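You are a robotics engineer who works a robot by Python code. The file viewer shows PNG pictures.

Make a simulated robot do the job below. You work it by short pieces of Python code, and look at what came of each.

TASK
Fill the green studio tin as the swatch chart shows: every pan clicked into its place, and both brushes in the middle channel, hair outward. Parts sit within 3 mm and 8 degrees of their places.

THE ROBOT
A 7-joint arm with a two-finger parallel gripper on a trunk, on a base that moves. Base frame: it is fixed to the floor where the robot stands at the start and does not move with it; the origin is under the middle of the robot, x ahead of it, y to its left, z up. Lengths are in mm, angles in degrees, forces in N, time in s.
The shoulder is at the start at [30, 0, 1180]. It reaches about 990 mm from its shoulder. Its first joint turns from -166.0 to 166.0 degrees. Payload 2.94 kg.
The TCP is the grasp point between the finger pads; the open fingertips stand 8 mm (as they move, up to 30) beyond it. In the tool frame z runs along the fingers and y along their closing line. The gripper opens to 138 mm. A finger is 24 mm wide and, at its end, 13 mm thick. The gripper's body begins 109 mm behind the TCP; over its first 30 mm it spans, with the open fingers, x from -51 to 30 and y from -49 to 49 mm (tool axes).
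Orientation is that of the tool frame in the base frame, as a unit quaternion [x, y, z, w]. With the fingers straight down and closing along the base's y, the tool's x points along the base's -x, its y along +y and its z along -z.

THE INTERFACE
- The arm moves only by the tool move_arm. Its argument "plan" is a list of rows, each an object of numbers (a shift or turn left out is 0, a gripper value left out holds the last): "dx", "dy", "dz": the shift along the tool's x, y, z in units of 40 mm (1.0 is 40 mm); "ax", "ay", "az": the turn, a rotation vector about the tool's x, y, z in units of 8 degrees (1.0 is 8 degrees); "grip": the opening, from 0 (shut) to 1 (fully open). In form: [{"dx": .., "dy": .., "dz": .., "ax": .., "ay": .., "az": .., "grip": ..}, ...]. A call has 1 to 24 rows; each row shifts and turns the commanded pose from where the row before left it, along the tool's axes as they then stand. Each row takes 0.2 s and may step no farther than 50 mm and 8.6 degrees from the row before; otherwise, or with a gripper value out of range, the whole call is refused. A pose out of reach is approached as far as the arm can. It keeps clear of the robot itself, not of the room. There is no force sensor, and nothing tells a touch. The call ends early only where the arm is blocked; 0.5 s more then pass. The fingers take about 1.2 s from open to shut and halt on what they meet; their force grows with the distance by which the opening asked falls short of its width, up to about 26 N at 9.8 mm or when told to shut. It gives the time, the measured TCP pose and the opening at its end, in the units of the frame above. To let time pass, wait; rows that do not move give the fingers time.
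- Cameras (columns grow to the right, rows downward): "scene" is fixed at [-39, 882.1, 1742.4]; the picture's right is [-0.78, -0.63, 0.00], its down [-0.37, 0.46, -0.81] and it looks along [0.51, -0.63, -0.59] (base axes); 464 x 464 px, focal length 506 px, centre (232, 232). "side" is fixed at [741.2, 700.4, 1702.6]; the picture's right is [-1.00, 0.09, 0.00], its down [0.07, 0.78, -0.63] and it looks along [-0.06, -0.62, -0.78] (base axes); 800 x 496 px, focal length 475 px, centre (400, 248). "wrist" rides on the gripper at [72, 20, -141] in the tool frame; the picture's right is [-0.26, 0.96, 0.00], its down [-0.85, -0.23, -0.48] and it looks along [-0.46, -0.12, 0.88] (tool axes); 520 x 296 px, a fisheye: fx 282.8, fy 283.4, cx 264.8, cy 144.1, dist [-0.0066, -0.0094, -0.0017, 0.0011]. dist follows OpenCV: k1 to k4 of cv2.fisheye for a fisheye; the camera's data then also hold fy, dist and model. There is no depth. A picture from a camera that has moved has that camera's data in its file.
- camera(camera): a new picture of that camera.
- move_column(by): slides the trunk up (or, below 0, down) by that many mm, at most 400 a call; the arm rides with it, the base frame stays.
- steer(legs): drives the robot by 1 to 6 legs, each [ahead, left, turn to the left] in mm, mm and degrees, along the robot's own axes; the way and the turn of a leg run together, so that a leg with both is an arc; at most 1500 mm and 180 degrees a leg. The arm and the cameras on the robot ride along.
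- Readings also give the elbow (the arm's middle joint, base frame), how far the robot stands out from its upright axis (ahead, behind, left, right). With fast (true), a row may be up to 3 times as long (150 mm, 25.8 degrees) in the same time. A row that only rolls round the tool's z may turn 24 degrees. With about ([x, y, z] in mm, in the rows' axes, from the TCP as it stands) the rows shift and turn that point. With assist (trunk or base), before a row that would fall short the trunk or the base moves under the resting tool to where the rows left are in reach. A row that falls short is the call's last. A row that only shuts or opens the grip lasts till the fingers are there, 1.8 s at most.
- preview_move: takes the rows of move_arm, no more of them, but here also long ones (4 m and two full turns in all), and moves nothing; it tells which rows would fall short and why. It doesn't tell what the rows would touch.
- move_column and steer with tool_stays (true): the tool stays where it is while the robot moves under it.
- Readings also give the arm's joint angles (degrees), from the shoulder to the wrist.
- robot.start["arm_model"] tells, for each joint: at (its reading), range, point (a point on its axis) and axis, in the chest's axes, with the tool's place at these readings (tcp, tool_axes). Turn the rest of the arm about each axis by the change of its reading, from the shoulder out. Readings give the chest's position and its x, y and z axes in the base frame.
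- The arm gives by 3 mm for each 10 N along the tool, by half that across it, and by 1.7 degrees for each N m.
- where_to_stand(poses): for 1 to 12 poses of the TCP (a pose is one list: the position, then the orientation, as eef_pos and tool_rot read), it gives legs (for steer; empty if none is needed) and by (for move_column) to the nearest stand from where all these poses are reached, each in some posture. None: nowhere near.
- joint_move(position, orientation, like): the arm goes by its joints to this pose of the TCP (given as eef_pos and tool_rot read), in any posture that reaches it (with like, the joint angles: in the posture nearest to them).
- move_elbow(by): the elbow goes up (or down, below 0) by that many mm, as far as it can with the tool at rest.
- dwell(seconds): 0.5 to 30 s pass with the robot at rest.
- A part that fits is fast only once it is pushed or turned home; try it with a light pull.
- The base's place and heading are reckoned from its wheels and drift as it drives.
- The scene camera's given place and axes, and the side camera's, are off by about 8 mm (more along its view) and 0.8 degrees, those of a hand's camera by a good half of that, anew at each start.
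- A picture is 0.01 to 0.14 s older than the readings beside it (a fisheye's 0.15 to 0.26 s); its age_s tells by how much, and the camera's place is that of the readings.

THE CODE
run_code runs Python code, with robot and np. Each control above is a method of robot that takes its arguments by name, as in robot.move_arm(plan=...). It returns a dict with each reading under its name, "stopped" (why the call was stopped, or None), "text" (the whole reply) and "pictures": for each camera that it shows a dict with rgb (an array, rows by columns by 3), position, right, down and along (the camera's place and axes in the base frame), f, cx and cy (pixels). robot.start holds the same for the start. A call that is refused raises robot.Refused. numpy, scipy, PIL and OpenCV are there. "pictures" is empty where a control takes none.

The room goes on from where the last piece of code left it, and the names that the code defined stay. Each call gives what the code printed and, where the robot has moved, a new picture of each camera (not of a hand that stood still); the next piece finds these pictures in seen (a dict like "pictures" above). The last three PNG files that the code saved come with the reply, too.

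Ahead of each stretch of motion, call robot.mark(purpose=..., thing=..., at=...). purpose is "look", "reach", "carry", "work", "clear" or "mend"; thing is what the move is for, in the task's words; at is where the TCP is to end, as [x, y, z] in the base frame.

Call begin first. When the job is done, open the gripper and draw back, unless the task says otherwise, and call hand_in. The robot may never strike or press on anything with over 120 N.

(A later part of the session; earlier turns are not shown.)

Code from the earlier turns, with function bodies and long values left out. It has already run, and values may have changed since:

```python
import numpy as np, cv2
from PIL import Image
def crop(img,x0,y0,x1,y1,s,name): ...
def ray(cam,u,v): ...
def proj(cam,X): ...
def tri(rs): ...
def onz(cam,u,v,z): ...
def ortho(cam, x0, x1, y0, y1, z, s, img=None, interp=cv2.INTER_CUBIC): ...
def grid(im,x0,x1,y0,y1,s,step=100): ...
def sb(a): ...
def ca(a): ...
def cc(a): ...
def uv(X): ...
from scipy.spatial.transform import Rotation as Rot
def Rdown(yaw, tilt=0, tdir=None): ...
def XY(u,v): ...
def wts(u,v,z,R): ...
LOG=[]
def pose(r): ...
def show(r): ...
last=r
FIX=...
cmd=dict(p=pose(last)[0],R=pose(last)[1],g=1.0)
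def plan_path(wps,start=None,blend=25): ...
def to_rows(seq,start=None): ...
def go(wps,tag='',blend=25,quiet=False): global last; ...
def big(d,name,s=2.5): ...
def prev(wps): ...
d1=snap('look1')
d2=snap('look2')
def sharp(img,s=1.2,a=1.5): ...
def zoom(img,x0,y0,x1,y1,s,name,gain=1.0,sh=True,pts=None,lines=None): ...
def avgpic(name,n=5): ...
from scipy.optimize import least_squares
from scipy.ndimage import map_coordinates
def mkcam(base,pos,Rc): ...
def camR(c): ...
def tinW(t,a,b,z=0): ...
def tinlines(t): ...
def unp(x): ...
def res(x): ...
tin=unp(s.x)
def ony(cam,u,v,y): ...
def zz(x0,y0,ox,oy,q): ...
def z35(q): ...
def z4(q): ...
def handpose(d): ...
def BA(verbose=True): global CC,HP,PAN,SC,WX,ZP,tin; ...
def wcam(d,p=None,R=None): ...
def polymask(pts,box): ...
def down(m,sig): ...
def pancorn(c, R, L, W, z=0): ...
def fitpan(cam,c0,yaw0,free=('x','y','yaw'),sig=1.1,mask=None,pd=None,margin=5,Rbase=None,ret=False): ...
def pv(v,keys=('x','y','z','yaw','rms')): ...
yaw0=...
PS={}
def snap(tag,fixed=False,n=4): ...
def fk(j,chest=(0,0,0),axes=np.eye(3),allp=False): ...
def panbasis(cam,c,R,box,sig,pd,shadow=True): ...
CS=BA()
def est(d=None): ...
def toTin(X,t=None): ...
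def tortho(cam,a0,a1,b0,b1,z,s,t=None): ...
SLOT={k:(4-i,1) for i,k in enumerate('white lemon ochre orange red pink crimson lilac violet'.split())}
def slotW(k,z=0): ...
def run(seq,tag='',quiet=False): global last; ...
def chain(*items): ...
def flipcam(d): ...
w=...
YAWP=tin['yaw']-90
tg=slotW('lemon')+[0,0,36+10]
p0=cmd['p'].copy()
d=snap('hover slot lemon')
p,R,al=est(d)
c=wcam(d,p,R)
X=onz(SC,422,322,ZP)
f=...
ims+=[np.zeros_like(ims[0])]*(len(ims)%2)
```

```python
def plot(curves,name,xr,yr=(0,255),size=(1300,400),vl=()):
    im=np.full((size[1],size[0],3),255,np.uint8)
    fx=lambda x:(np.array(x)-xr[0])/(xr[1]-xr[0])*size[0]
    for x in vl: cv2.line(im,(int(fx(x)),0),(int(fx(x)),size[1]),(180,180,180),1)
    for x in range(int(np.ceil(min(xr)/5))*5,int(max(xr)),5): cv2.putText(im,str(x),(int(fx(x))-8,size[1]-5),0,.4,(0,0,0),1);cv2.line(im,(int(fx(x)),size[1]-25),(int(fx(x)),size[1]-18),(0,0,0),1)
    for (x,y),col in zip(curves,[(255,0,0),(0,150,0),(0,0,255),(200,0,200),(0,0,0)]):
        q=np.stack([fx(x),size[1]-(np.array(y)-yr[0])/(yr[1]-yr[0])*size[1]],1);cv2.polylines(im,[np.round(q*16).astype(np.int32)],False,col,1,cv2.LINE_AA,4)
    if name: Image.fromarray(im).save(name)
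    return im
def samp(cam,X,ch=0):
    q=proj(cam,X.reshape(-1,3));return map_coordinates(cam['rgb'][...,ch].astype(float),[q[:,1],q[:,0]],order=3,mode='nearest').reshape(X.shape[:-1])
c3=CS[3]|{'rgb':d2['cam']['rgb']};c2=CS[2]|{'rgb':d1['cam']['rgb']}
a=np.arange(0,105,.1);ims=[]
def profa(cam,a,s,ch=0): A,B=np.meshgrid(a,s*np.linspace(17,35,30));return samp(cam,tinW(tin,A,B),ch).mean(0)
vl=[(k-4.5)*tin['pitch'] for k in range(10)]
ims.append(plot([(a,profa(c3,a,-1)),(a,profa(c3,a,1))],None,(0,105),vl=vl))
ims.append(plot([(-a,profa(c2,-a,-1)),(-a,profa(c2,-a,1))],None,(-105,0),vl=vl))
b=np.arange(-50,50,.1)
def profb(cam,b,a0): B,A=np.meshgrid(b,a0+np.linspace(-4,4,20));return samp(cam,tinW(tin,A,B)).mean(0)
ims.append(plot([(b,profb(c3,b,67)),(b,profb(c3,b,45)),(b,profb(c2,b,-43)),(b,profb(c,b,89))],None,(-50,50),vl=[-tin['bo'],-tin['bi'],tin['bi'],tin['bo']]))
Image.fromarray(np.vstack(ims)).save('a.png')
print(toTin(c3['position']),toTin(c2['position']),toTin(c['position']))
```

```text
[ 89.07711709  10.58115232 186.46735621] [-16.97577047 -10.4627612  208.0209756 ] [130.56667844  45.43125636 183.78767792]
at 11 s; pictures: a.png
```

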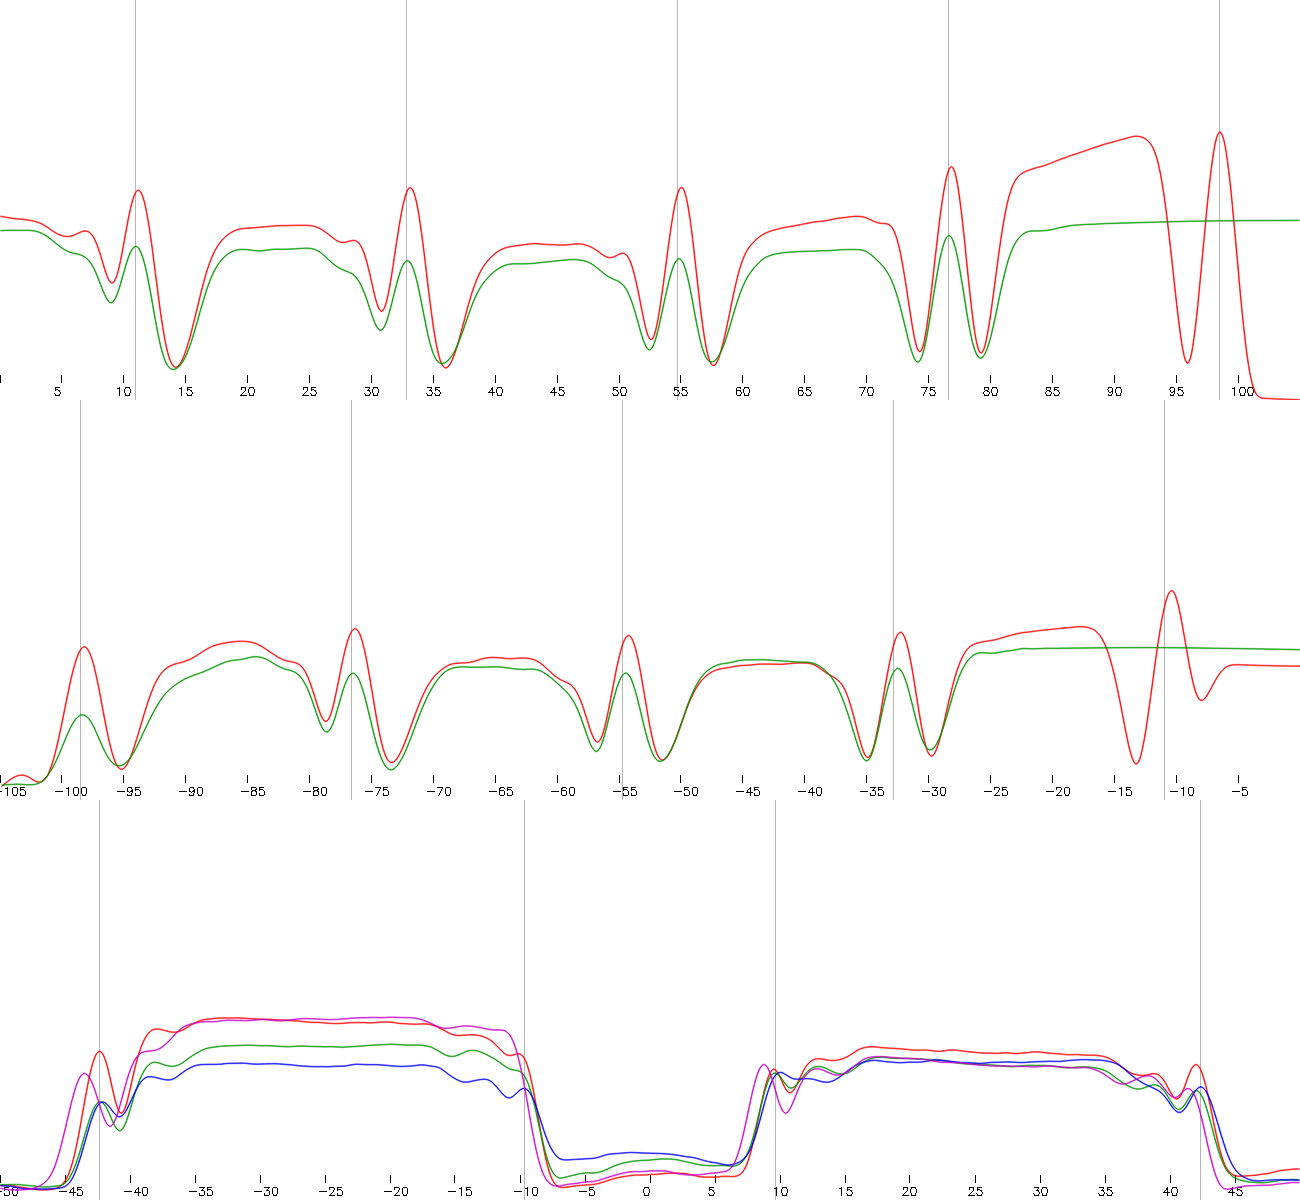

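```python
from scipy.ndimage import gaussian_filter1d as g1
def polym(polys,dil=0):
    m=np.zeros((296,520),np.uint8)
    for p in polys: cv2.fillPoly(m,[np.round(np.array(p)).astype(np.int32)],1)
    return cv2.dilate(m,np.ones((2*dil+1,2*dil+1),np.uint8)) if dil else m
z5=lambda L:[(150+x/5,20+y/5) for x,y in L]
LF=z5([(405,430),(330,460),(300,545),(200,580),(200,630),(240,660),(200,745),(90,790),(70,860),(100,900),(0,1100),(-80,1400),(200,1400),(255,1200),(310,1080),(350,1000),(330,935),(400,965),(445,800),(435,720),(480,580),(420,440)])
RF=z5([(660,365),(680,345),(760,345),(775,410),(880,415),(890,480),(900,580),(1000,620),(1010,750),(1300,1250),(1000,1300),(960,1200),(880,950),(790,880),(690,520)])
BODY=[(100,296),(270,284),(362,268),(370,277),(470,244),(490,252),(515,296)]
PLACED={}
def gripmask(op,held=True):
    s=(op-29.9)/2*1.75;v=np.array([.96,-.26])*s
    pl=[np.array(LF)-v,np.array(RF)+v,BODY]
    if held: pl.append(z5([(415,400),(655,345),(695,525),(470,585)]))
    return polym(pl,2)
def hidden(cam,X,tops):
    # is X hidden by a placed pan (boxes in tin frame)?
    o=toTin(cam['position']);x=toTin(X)
    for (a,b,z) in tops:
        for h in np.linspace(.5,z,5):
            if h<=x[2]+.2: continue
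            q=x+(o-x)*(h-x[2])/(o[2]-x[2])
            if abs(q[0]-a)<10 and abs(q[1]-b)<15.5: return True
    return False
BO,BI=43.55,8.45
EXTRA=[]
def feats():
    F=[];p=tin['pitch'];filled={SLOT[k] for k in PLACED}
    for s in(-1,1):
        for k in range(10):
            i=k-4.5
            if (int(i-.5),s) in filled or (int(i+.5),s) in filled: continue
            for b in((15,25),(27,37)): F.append(dict(n='div',ty='ridge',ax=0,pos=i*p,z=0,sp=(s*b[0],s*b[1]),sg=.25))
        for k in range(-4,5):
            F.append(dict(n='railo',ty='step',sign=-s,ax=1,pos=s*BO,z=0,sp=(k*p-6,k*p+6),sg=.25))
            if abs(k) in(2,4): F.append(dict(n='raili',ty='step',sign=s,ax=1,pos=s*BI,z=0,sp=(k*p-6,k*p+6),sg=.25))
            elif abs(k)==3: F.append(dict(n='raili',ty='step',sign=s,ax=1,pos=s*BI,z=0,sp=(np.sign(k)*66,np.sign(k)*76),sg=.25))
            elif abs(k)==1: F.append(dict(n='raili',ty='step',sign=s,ax=1,pos=s*BI,z=0,sp=(np.sign(k)*24,np.sign(k)*33),sg=.25))
    for k,(a,b,z) in PLACED.items():
        for e in(-1,1):
            F.append(dict(n='paintA',ty='col',sign=-e,ax=0,pos=a+e*8.05,z=z,sp=(b-9,b+9),sg=.4,ref=(a,b)))
            F.append(dict(n='paintB',ty='col',sign=-e,ax=1,pos=b+e*13.55,z=z,sp=(a-5,a+5),sg=.4,ref=(a,b)))
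    return F+EXTRA
def fpts(f,off):
    t=np.linspace(*f['sp'],12);O,T=np.meshgrid(np.atleast_1d(off)+f['pos'],t)
    return tinW(tin,O,T,f['z']) if f['ax']==0 else tinW(tin,T,O,f['z'])
def measure(cam,mask,rng=2.0):
    out=[];off=np.arange(-5,5.01,.1);tops=list(PLACED.values());img=cam['rgb'].astype(float)
    for f in feats():
        X=fpts(f,[-2,0,2]);q=proj(cam,X.reshape(-1,3))
        if q[:,0].min()<3 or q[:,0].max()>516 or q[:,1].min()<3 or q[:,1].max()>292: continue
        if mask[np.round(q[:,1]).astype(int),np.round(q[:,0]).astype(int)].any(): continue
        mid=X[:,1].mean(0);dv=toTin(cam['position'])-toTin(mid);ang=np.degrees(np.arctan2(dv[f['ax']],dv[2]))
        if f['ax']==0 and abs(ang)>42: continue
        if f['z']<=0 and any(hidden(cam,x,tops) for x in(X[0,1],X[-1,1])): continue
        q=proj(cam,fpts(f,off).reshape(-1,3))
        pr=np.stack([map_coordinates(img[...,ch],[q[:,1],q[:,0]],order=1,mode='nearest').reshape(12,-1).mean(0) for ch in range(3)],1)
        if f['ty']=='ridge': y=-g1(pr[:,f.get('ch',0)],5,order=2)*100
        elif f['ty']=='step': y=f['sign']*g1(pr[:,0],3,order=1)*10
        else:
            inner=pr[(off*f['sign']>2.5)].mean(0);ch=inner-inner.mean()
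            if np.linalg.norm(ch)<30: continue
            y=f['sign']*g1(pr@ch/np.linalg.norm(ch),3,order=1)*10
        w=np.where(abs(off)<=rng)[0];j=w[np.argmax(y[w])]
        if j in(w[0],w[-1]) or y[j]<8: continue
        o=off[j]+.1*.5*(y[j-1]-y[j+1])/(y[j-1]-2*y[j]+y[j+1])
        Xm=fpts(f,o)[:,0].mean(0);out.append((f,proj(cam,Xm)[0],y[j],ang))
    return out
def fres(cam,ms):
    r=[]
    for f,q,_,_ in ms: r.append(toTin(onz(cam,q[0],q[1],tin['c'][2]+f['z']))[f['ax']]-f['pos'])
    return np.array(r)
def locate(d,p,R,held=True,verbose=True,mask=None):
    mask=gripmask(d['op'],held) if mask is None else mask;x=np.zeros(6)
    def hp(x): return p+x[:3],Rot.from_rotvec(np.radians(x[3:]))*R
    for it in range(3):
        ms=measure(wcam(d,*hp(x)),mask,2.2 if it==0 else 1.3);sg=np.array([m[0]['sg'] for m in ms])
        s=least_squares(lambda x:np.concatenate([fres(wcam(d,*hp(x)),ms)/sg,x[:3]/[2,2,1.0],x[3:]/.2]),x,loss='soft_l1',diff_step=None,x_scale=1.);x=s.x
    r=fres(wcam(d,*hp(x)),ms);d['ms']=ms;d['loc']=hp(x)
    if verbose: print('locate',x.round(2),'nA',sum(m[0]['ax']==0 for m in ms),'nB',sum(m[0]['ax']==1 for m in ms),'rms',np.sqrt(np.mean(r**2)).round(2))
    return hp(x)
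p,R,al=est(d);pl,Rl=locate(d,p,R)
cl=wcam(d,pl,Rl)
for m,r_ in zip(d['ms'],fres(cl,d['ms'])): print(m[0]['n'],round(m[0]['pos'],1),np.round(m[0]['sp']),round(r_,2),round(m[2]),round(m[3]))
zoom(d['cam']['rgb'],150,20,400,290,4.5,'a.png',1.4,pts=[m[1] for m in d['ms']])
for dd_,i in((d1,2),(d2,3)):
    locate(dd_,*HP[i],mask=polym([[(335,75),(445,100),(445,296),(335,296)],[(0,120),(200,120),(200,296),(0,296)]]))
```

```text
locate [ 0.64 -0.74 -1.63  0.23 -0.09 -0.12] nA 16 nB 20 rms 0.36
div -32.8 [-15 -25] 0.21 20 42
div -32.8 [-27 -37] -0.19 20 42
div 76.6 [-15 -25] 0.14 62 16
div 76.6 [-27 -37] 0.02 53 16
div 98.5 [-15 -25] 0.01 64 10
div 98.5 [-27 -37] -0.04 56 10
railo -43.5 [-94. -82.] -0.63 23 26
raili -8.4 [-94. -82.] 0.81 24 17
railo -43.5 [-72. -60.] -0.48 27 26
raili -8.4 [-66 -76] 0.98 25 17
raili -8.4 [-50. -38.] 0.64 33 17
raili -8.4 [-24 -33] 0.56 31 17
railo -43.5 [38. 50.] -0.07 28 26
railo -43.5 [60. 72.] 0.01 30 26
railo -43.5 [82. 94.] 0.05 32 26
raili -8.4 [82. 94.] 0.18 43 17
div -32.8 [15 25] -0.24 13 42
div -32.8 [27 37] 0.15 12 42
div -10.9 [15 25] 0.13 20 38
div -10.9 [27 37] 0.22 16 38
div 10.9 [15 25] 0.08 24 33
div 10.9 [27 37] -0.0 20 33
div 32.8 [15 25] -0.3 25 28
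div 32.8 [27 37] -0.22 24 28
div 98.5 [15 25] -0.04 63 10
div 98.5 [27 37] -0.03 58 10
railo 43.5 [-94. -82.] 0.22 24 1
raili 8.4 [-94. -82.] -0.68 25 12
railo 43.5 [-72. -60.] 0.37 30 1
raili 8.4 [-66 -76] -0.37 28 12
railo 43.5 [-50. -38.] 0.27 36 1
raili 8.4 [-50. -38.] -0.32 29 12
raili 8.4 [-24 -33] -0.35 31 12
raili 8.4 [24 33] -0.24 35 12
railo 43.5 [82. 94.] -0.15 33 1
raili 8.4 [82. 94.] -0.05 36 12
locate [ 0.15 -0.45 -0.49 -0.03  0.05  0.09] nA 14 nB 14 rms 0.11
locate [ 0.31 -0.13  0.34  0.03  0.08  0.05] nA 29 nB 26 rms 0.2
at 11 s; pictures: a.png
```

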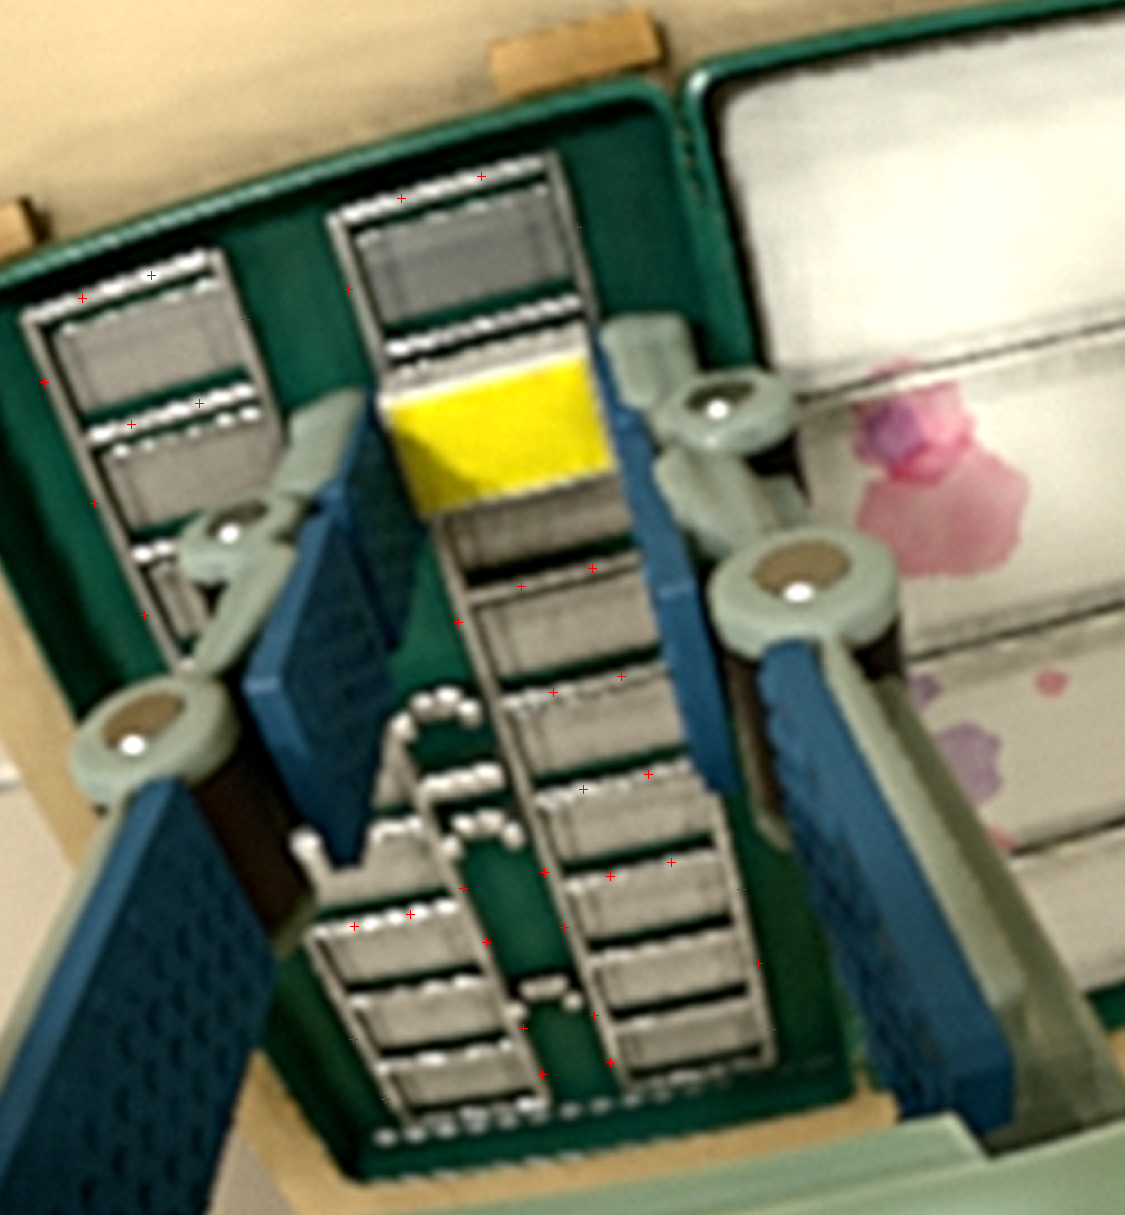

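```python
def fres(cam,ms):
    r=[]
    for f,q,_,_ in ms:
        X=onz(cam,q[0],q[1],tin['c'][2]+f['z']);e=toTin(X)[f['ax']]-f['pos']
        if f['ty']=='step': e+=f['sign']*.0065*(np.linalg.norm(X-cam['position'])-200)
        r.append(e)
    return np.array(r)
pl,Rl=locate(d,p,R)
inh=np.array([f['x'],-f['y'],-f['z']]);print('in hand',inh,'pan in tin',toTin(pl+Rl.apply(inh)),'slot',toTin(slotW('lemon')))
Rt=Rdown(YAWP-0.0);tp=slotW('lemon',8.5)-Rt.apply(inh);print(tp,pl,cmd['p'],np.degrees((Rl*Rt.inv()).as_rotvec()))
cmd.update(p=pl.copy(),R=Rl)
run(chain([dict(p=tp+[0,0,5],R=Rt,v=10),dict(p=tp,v=5),dict(n=1.5)]),'down lemon slot')
d=snap('in slot lemon');p,R,al=est(d);print(p-cmd['p']);pl,Rl=locate(d,p,R)
f=fitpan(flipcam(d),[1,0,-26],90,sig=1.25,free=('x','y','z','yaw'),margin=2);print(pv(f));inh2=np.array([f['x'],-f['y'],-f['z']])
print('pan in tin',toTin(pl+Rl.apply(inh2)),toTin(pl+Rl.apply(inh)),np.degrees((Rl*Rt.inv()).as_rotvec()))
zoom(d['cam']['rgb'],190,70,350,190,8,'b.png',1.3)
```

```text
locate [ 0.65 -0.59 -1.57  0.14 -0.04 -0.1 ] nA 16 nB 20 rms 0.17
in hand [1073.5941743    29.86592497 -821.76553315] pan in tin [1132.3580335    50.72313454  875.67689881] slot [65.66867471 25.99843468  0.        ]
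[  807.58547234 -1000.7745834      5.90442225] [604.8162075   53.30560205 864.74829331] [604.19337761  53.80025053 865.1699554 ] [ 0.47526623 -0.10712592  0.14186817]
STOPPED clock: 12.3
eef_pos: [611.2, 26.5, 852.2]
tool_rot: [0.625, 0.781, 0.013, -0.013]
opening: 29.9
joint angles: [-21.9, 45.8, -34.4, 118.1, 52.4, 33.6, 26.4]
elbow: [462.8, 151.9, 1409.6]
joints allow a turn about the tool's z of: [160.0, -300.0]
trunk travel left (down, up): [-400.0, 54.0]
robot x, y, heading: [161.8, 66.4, 0.5]
stands out: [500.0, 283.0, 283.0, 283.0]
chest position: [164.4, 66.7, 1178.7]
chest axes: [[1.0, 0.0025, 0.0007], [-0.0025, 1.0, -0.0005], [-0.0007, 0.0005, 1.0]]
stopped in row 6: the arm was blocked; the commanded pose is now the measured one
Traceback (most recent call last):
  File "code27", line 13, in <module>
    run(chain([dict(p=tp+[0,0,5],R=Rt,v=10),dict(p=tp,v=5),dict(n=1.5)]),'down lemon slot')
    ~~~^^^^^^^^^^^^^^^^^^^^^^^^^^^^^^^^^^^^^^^^^^^^^^^^^^^^^^^^^^^^^^^^^^^^^^^^^^^^^^^^^^^^
  File "code21", line 13, in run
    print('STOPPED',r['text']);p,R=pose(r);cmd.update(p=p,R=R);raise RuntimeError('stopped')
                                                               ^^^^^^^^^^^^^^^^^^^^^^^^^^^^^
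RuntimeError: stopped
at 12 s; pictures: scene, wrist, side
```

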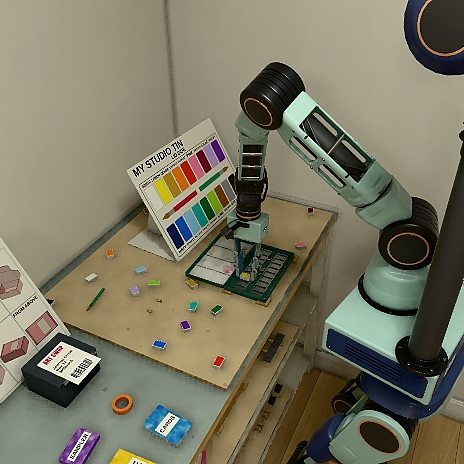

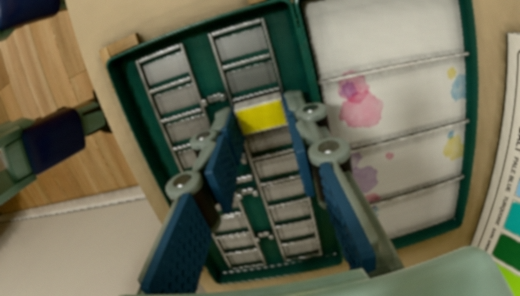

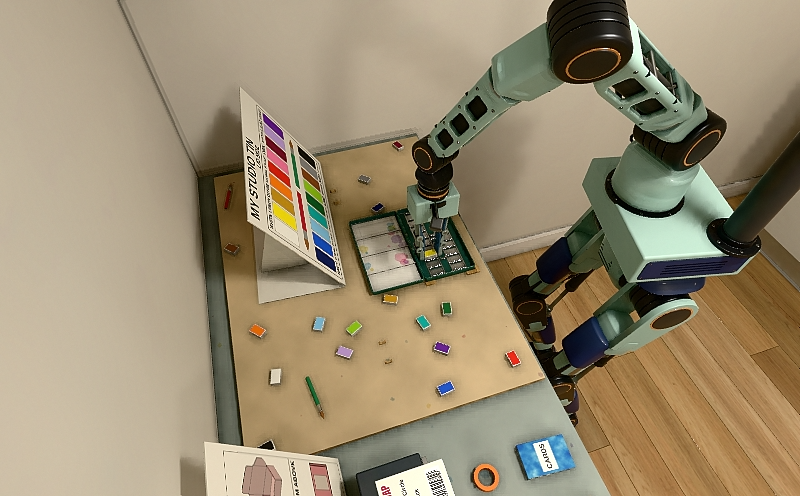

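```python
_run=run
def run(seq,tag='',quiet=False,maxd=None,zmin=843):
    ps=np.array([s[0] for s in seq])
    assert ps[:,2].min()>=zmin,('too low',ps[:,2].min())
    assert ps[:,0].max()<1130 and ps[:,0].min()>400 and ps[:,1].min()>-420 and ps[:,1].max()<480,'outside table'
    assert maxd is not None,'give maxd'
    assert np.linalg.norm(ps-cmd['p'],axis=1).max()<=maxd,('too far',np.linalg.norm(ps-cmd['p'],axis=1).max())
    return _run(seq,tag,quiet)
def inhand(d,x0=(0.5,0,-26.5),verbose=True):
    ff=fitpan(flipcam(d),list(x0),90,sig=1.25,free=('x','y','z','yaw'),margin=2)
    if verbose: print('inhand',pv(ff))
    return np.array([ff['x'],-ff['y'],-ff['z']]),ff
d=snap('blocked',True);p,R,al=est(d);print(p,al-p,np.degrees((R*Rdown(YAWP).inv()).as_rotvec()))
pl,Rl=locate(d,p,R);ih,ff=inhand(d)
print('pan in tin',toTin(pl+Rl.apply(ih)),'bottom',toTin(pl+Rl.apply(ih+[0,0,10])),'tips',toTin(pl+Rl.apply([0,0,30])))
cl=wcam(d,pl,Rl)
zoom(d['cam']['rgb'],100,0,400,290,4,'a.png',1.4,lines=[proj(cl,L) for L in tinlines(tin)])
zoom(d['cam']['rgb'],190,70,350,190,8,'b.png',1.3)
o1=zoom(FIX[0]['side']['rgb'],335,185,495,315,4,None,sh=False);o2=zoom(FIX[-1]['side']['rgb'],335,185,495,315,4,None,sh=False)
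Image.fromarray(np.hstack([o1,o2])).save('c.png')
```

```text
[610.67790078  27.36761669 852.27757043] [[ 0.52209922 -0.86761669 -0.07757043]
 [-0.2731097   1.44125355  0.43435881]
 [-0.24898952 -0.57363686 -0.35678839]] [2.07230808 0.25661266 0.21591023]
locate [-0.2   0.56 -0.89  0.03 -0.01 -0.09] nA 16 nB 22 rms 0.16
inhand {'x': 0.46, 'y': 0.34, 'z': -25.82, 'yaw': 91.19, 'rms': 8.67}
pan in tin [40.46071031 26.28283112  6.42840552] bottom [40.82896072 26.32000572 -3.56474262] tips [40.15430832 26.64322575  2.23420192]
at 12 s; pictures: a.png, b.png, c.png
```

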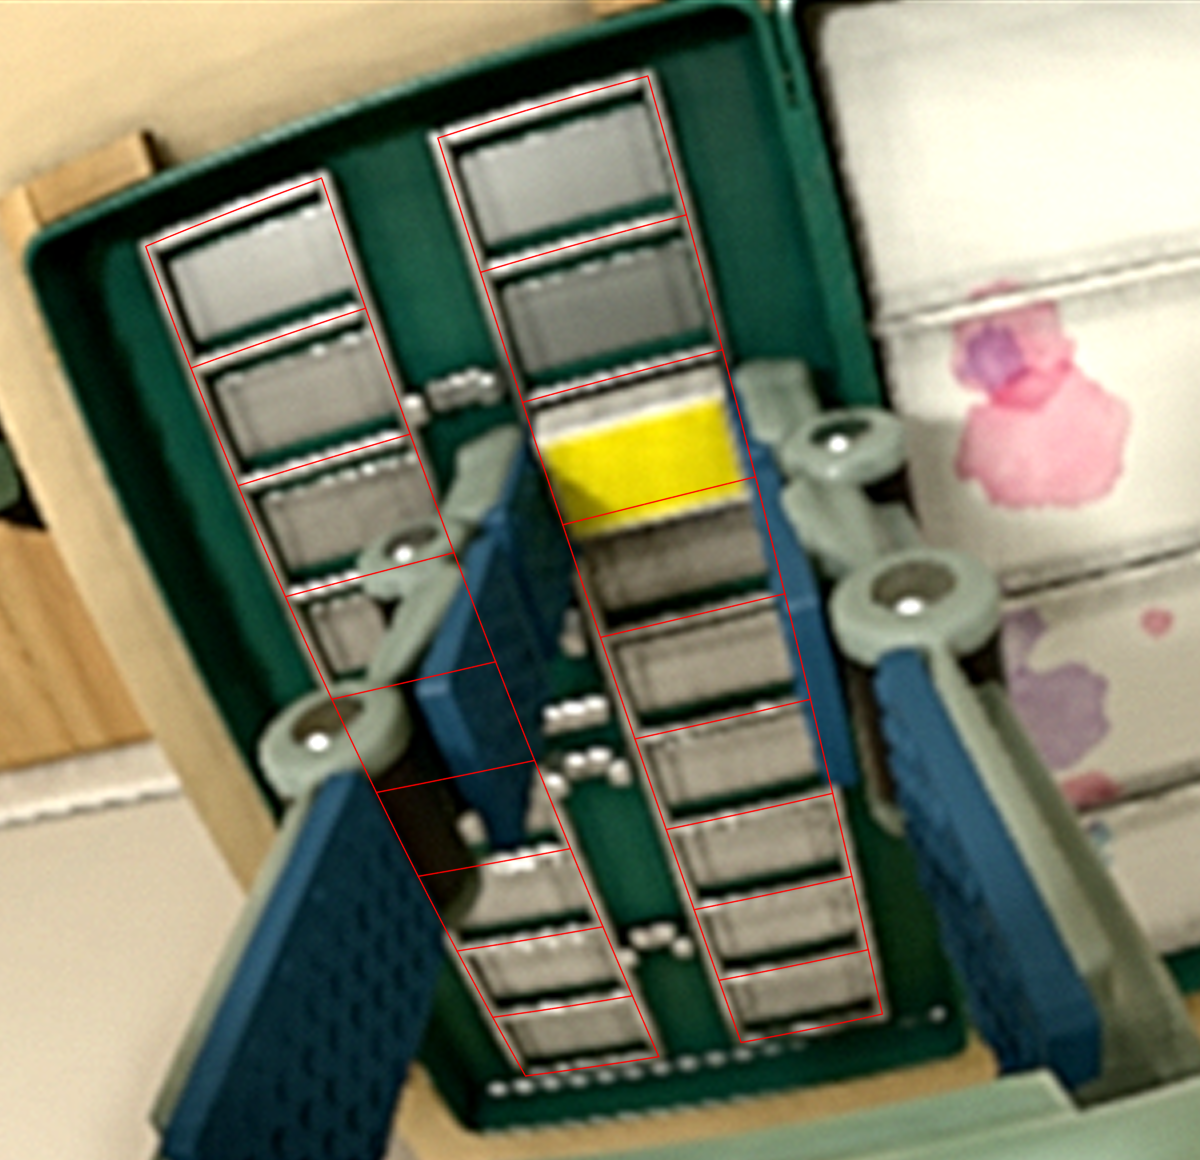

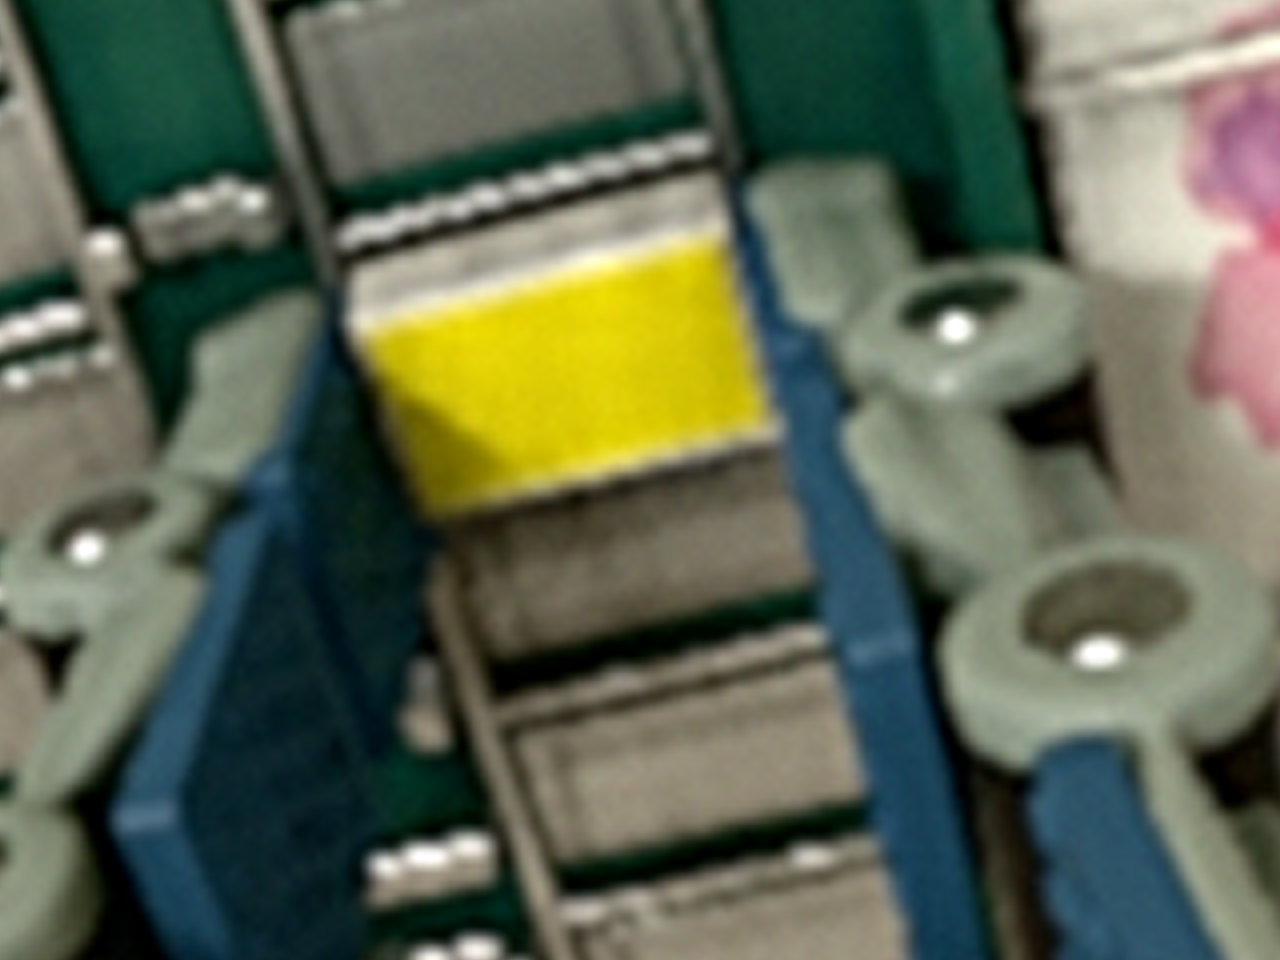

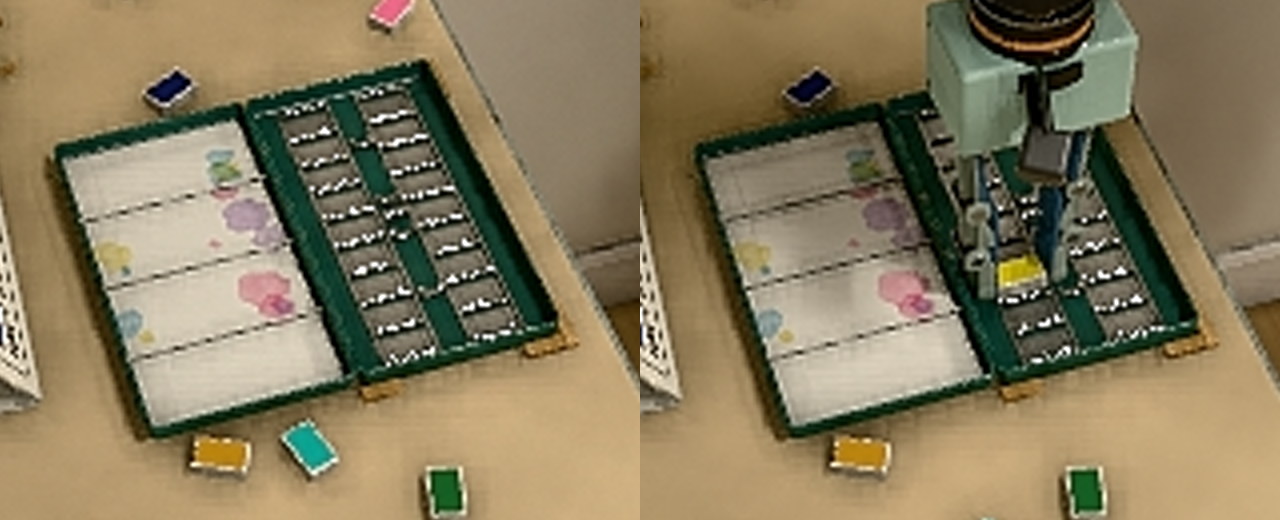

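```python
RP=Rdown(YAWP)
cmd.update(p=pl.copy(),R=Rl)
tp=slotW('lemon',14)-RP.apply([0.5,-0.4,26.3]);print(tp,pl)
robot.mark(purpose='mend',thing='lemon pan',at=tp.tolist())
run(chain([dict(p=pl+[0,0,12],v=8),dict(p=tp+[0,0,3],R=RP,v=14),dict(p=tp,v=6),dict(n=1.5)]),'back over lemon slot',maxd=40)
d=snap('over slot lemon');p,R,al=est(d);print(p-cmd['p']);pl,Rl=locate(d,p,R);ih,ff=inhand(d)
print('pan in tin',toTin(pl+Rl.apply(ih)),np.degrees((Rl*RP.inv()).as_rotvec()))
zoom(d['cam']['rgb'],190,70,350,190,8,'b.png',1.3)
```

```text
[604.69218503  53.39876434 859.4699554 ] [610.47989519  27.9286156  851.38360173]
back over lemon slot t 14.3 p [606.4  51.9 859.4] err [ 1.7 -1.5 -0.1] rot [0.14 0.18 0.08] op 29.9 j [-28, 45, -36, 120, 51, 32, 32] cz 1179.3
[ 2.1463367  -1.48917983 -0.45332259]
locate [-0.9  -0.29 -1.04  0.03 -0.01  0.02] nA 12 nB 19 rms 0.15
inhand {'x': 0.0, 'y': 0.41, 'z': -26.82, 'yaw': 91.42, 'rms': 8.39}
pan in tin [63.25539296 26.73028976 11.98936213] [0.13997447 0.2264113  0.09305627]
at 14 s; pictures: scene, wrist, side, b.png
```

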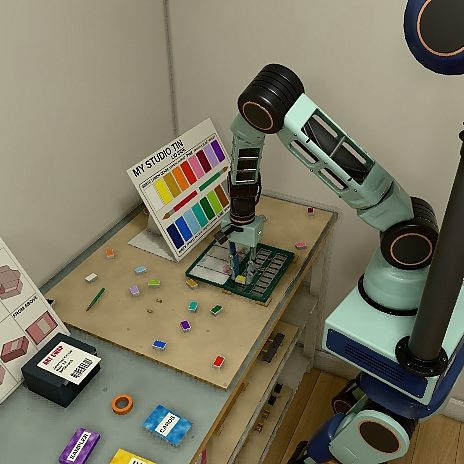

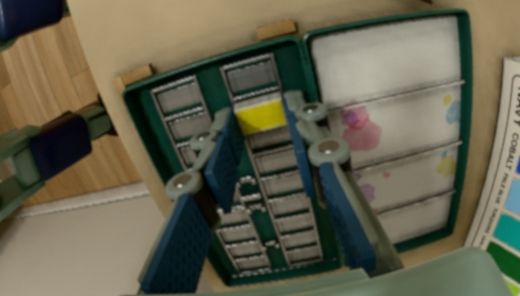

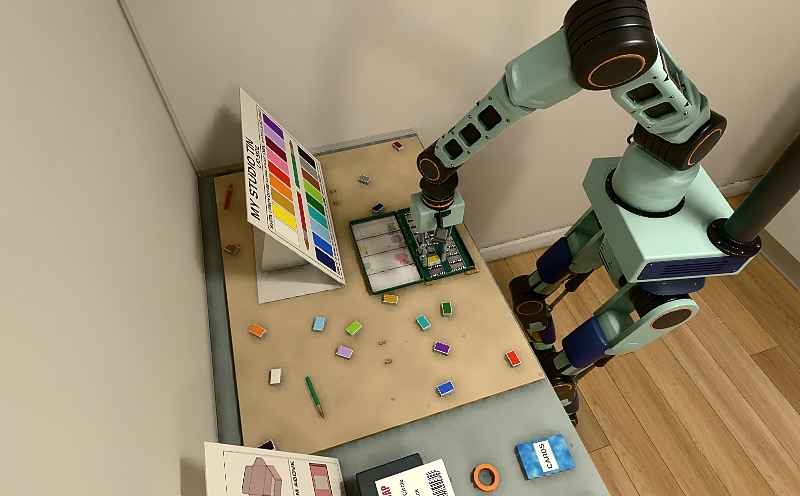

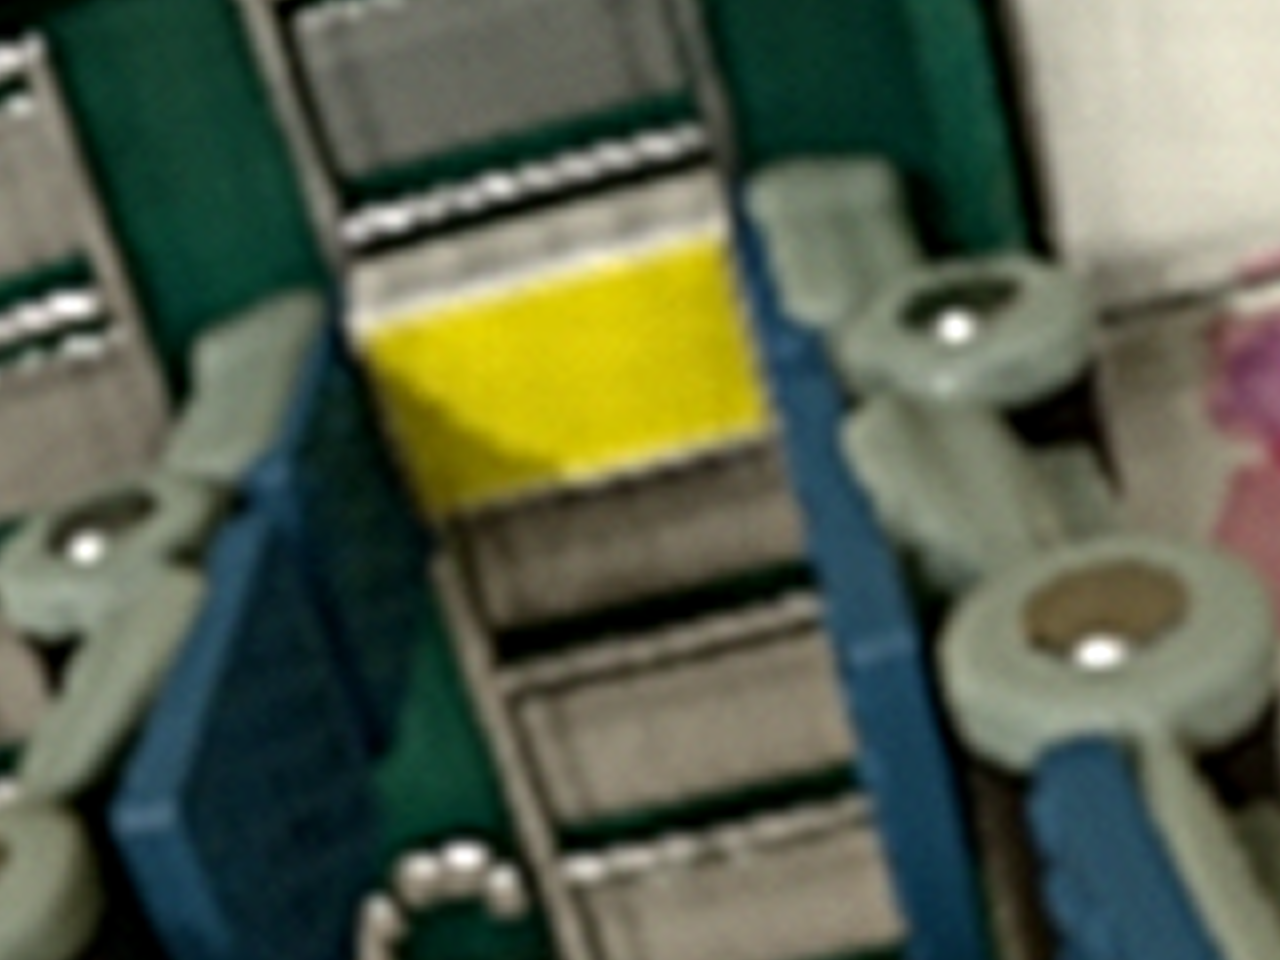

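```python
def toolprof(d,axis,z=26.5,rng=(-18,18),span=(-8,8)):
    cam=mkcam(d['cam'],*WX);t=np.arange(*rng,.1);T,O=np.meshgrid(t,np.linspace(*span,25))
    X=np.stack([T,O,np.full_like(T,z)] if axis==0 else [O,T,np.full_like(T,z)],-1)
    return t,np.stack([samp(cam,X,ch).mean(0) for ch in range(3)],1)
tags={x['tag']:x for x in LOG};ims=[]
L4=['down lemon','hover slot lemon','blocked','over slot lemon']
for axis in(0,1):
    prs=[toolprof(tags[k],axis,span=(-2,10) if axis==0 else (-3,6)) for k in L4]
    ims.append(plot([(t,p[:,2]) for t,p in prs],None,(-18,18),size=(1300,300)))
    ims.append(plot([(t,(p[:,0]-p[:,2])/(p[:,0]+10)*250) for t,p in prs],None,(-18,18),size=(1300,300)))
Image.fromarray(np.vstack(ims)).save('a.png')
for k in L4:
    ff=fitpan(flipcam(tags[k]),[.5,0,-26],90,sig=1.25,free=('x','y','z','yaw','rx'),margin=1);print(k,pv(ff,('x','y','z','yaw','rx','rms')))
```

```text
down lemon {'x': 0.7, 'y': 1.51, 'z': -25.97, 'yaw': 89.63, 'rx': 2.59, 'rms': 6.89}
hover slot lemon {'x': -5.9, 'y': 1.63, 'z': -40.46, 'yaw': 91.2, 'rx': 3.17, 'rms': 7.55}
blocked {'x': -0.21, 'y': 0.47, 'z': -27.45, 'yaw': 90.76, 'rx': 3.74, 'rms': 8.46}
over slot lemon {'x': -6.91, 'y': 1.58, 'z': -42.17, 'yaw': 91.91, 'rx': 3.77, 'rms': 7.56}
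at 14 s; pictures: a.png
```

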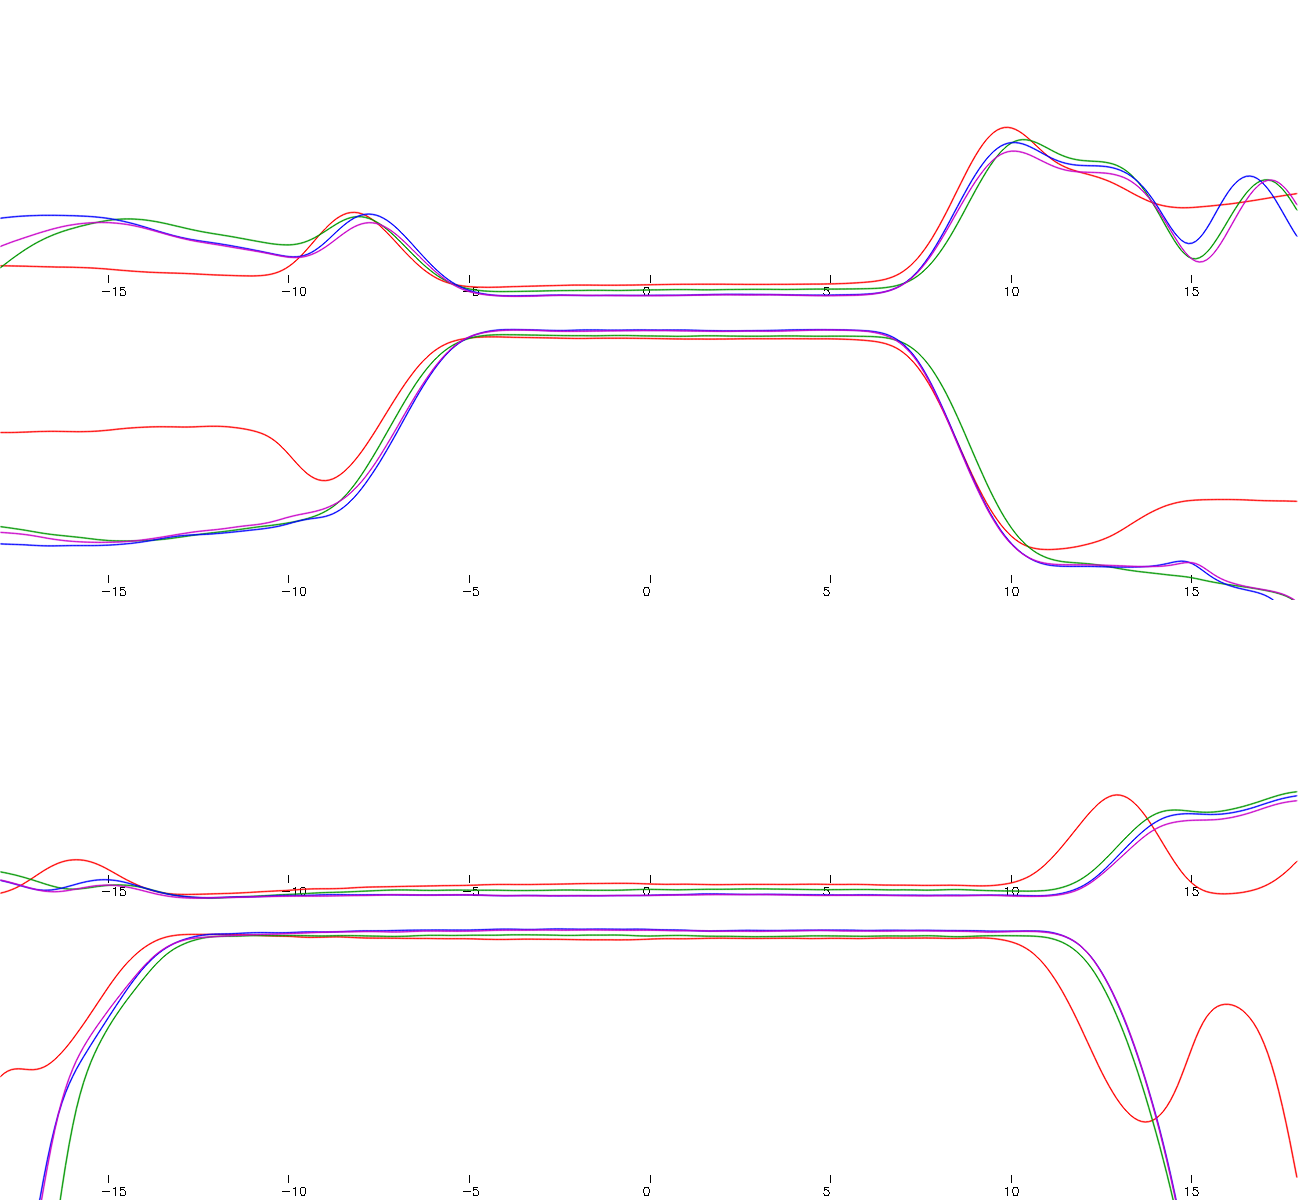

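```python
def tinvec(a,b,z=0): return tinW(tin,a,b,z)[0]-tin['c']
robot.mark(purpose='carry',thing='lemon pan',at=slotW('lemon',35).tolist())
run(chain([dict(p=cmd['p']+tinvec(.9,-.7,-3.6),R=Rot.from_euler('z',-.7,degrees=True)*cmd['R'],v=3),dict(n=1.5)]),'down lemon slot',maxd=6)
d=snap('in slot lemon');p,R,al=est(d);print(p-cmd['p']);pl,Rl=locate(d,p,R);ih,ff=inhand(d)
print('pan in tin',toTin(pl+Rl.apply(ih)),'tips',toTin(pl+Rl.apply([0,0,30])),np.degrees((Rl*RP.inv()).as_rotvec()))
zoom(d['cam']['rgb'],190,70,350,190,8,'b.png',1.3)
```

```text
down lemon slot t 15.0 p [606.1  52.  855.8] err [ 2.3 -2.1 -0.1] rot [ 0.13  0.34 -0.36] op 29.9 j [-28, 45, -36, 120, 51, 32, 33] cz 1179.4
[ 2.34485783 -2.00941181  0.28325669]
locate [ 0.04  0.98 -0.45  0.06 -0.03  0.5 ] nA 12 nB 19 rms 0.13
inhand {'x': 0.69, 'y': 0.44, 'z': -25.62, 'yaw': 90.29, 'rms': 9.11}
pan in tin [65.3255617  27.24766052 10.91883817] tips [64.64650821 27.65822628  6.53482538] [ 0.12124831  0.30514036 -0.55271252]
at 15 s; pictures: scene, wrist, side, b.png
```

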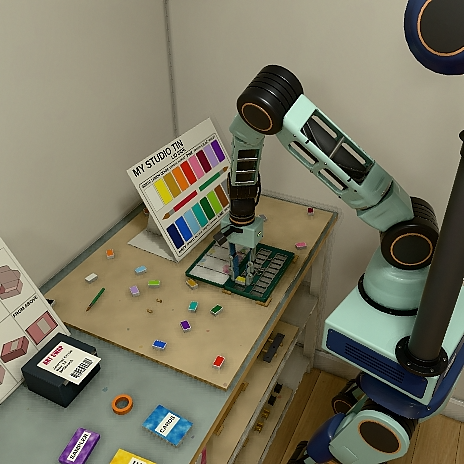

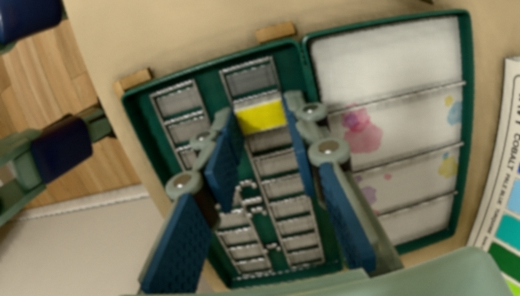

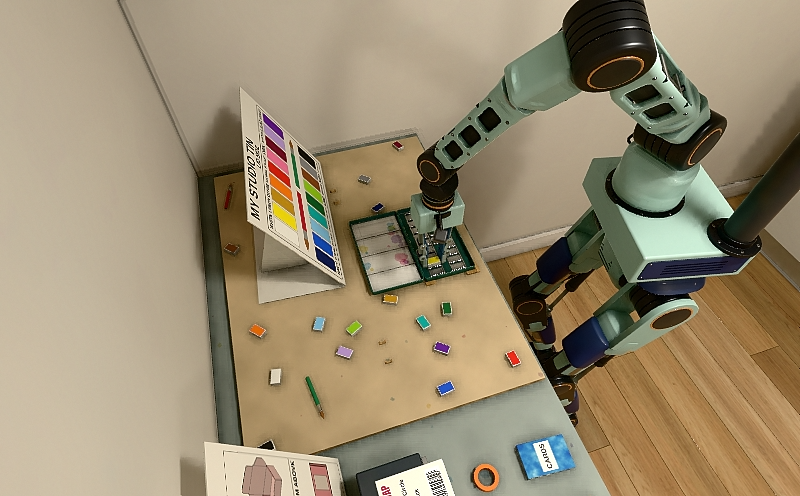

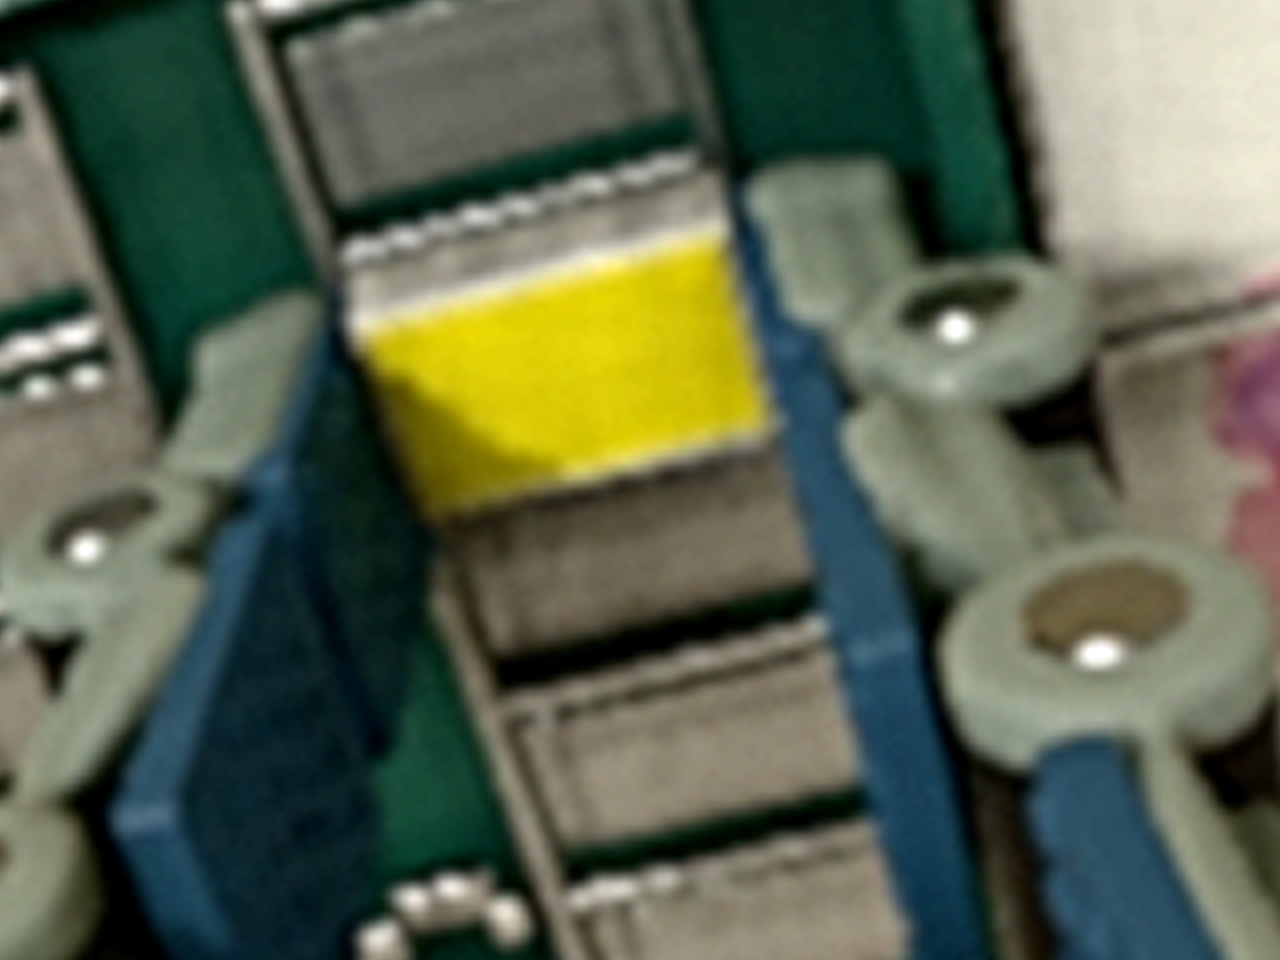

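```python
run(chain([dict(p=cmd['p']+tinvec(-.3,-1.3,0.2),v=3),dict(n=1.0)]),'trim',maxd=6)
d=snap('trim lemon');p,R,al=est(d);print(p-cmd['p']);pl,Rl=locate(d,p,R);ih,ff=inhand(d)
print('pan in tin',toTin(pl+Rl.apply(ih)),'tips',toTin(pl+Rl.apply([0,0,30])),np.degrees((Rl*RP.inv()).as_rotvec()))
zoom(d['cam']['rgb'],190,70,350,190,8,'b.png',1.3)
```

```text
trim t 15.5 p [605.8  52.1 855.9] err [ 3.2 -1.5 -0.2] rot [-0.09  0.07 -0.36] op 29.9 j [-28, 45, -36, 120, 51, 32, 33] cz 1179.3
[ 3.00830664 -1.1148995   0.34561269]
locate [ 0.5   0.55 -0.96  0.06  0.03  0.03] nA 12 nB 19 rms 0.11
inhand {'x': 0.25, 'y': 0.49, 'z': -26.61, 'yaw': 90.64, 'rms': 8.99}
pan in tin [64.75690733 27.14122952  9.67396453] tips [64.49858224 27.6153641   6.28289486] [ 0.03688151  0.17250523 -0.9759041 ]
at 16 s; pictures: scene, wrist, side, b.png
```

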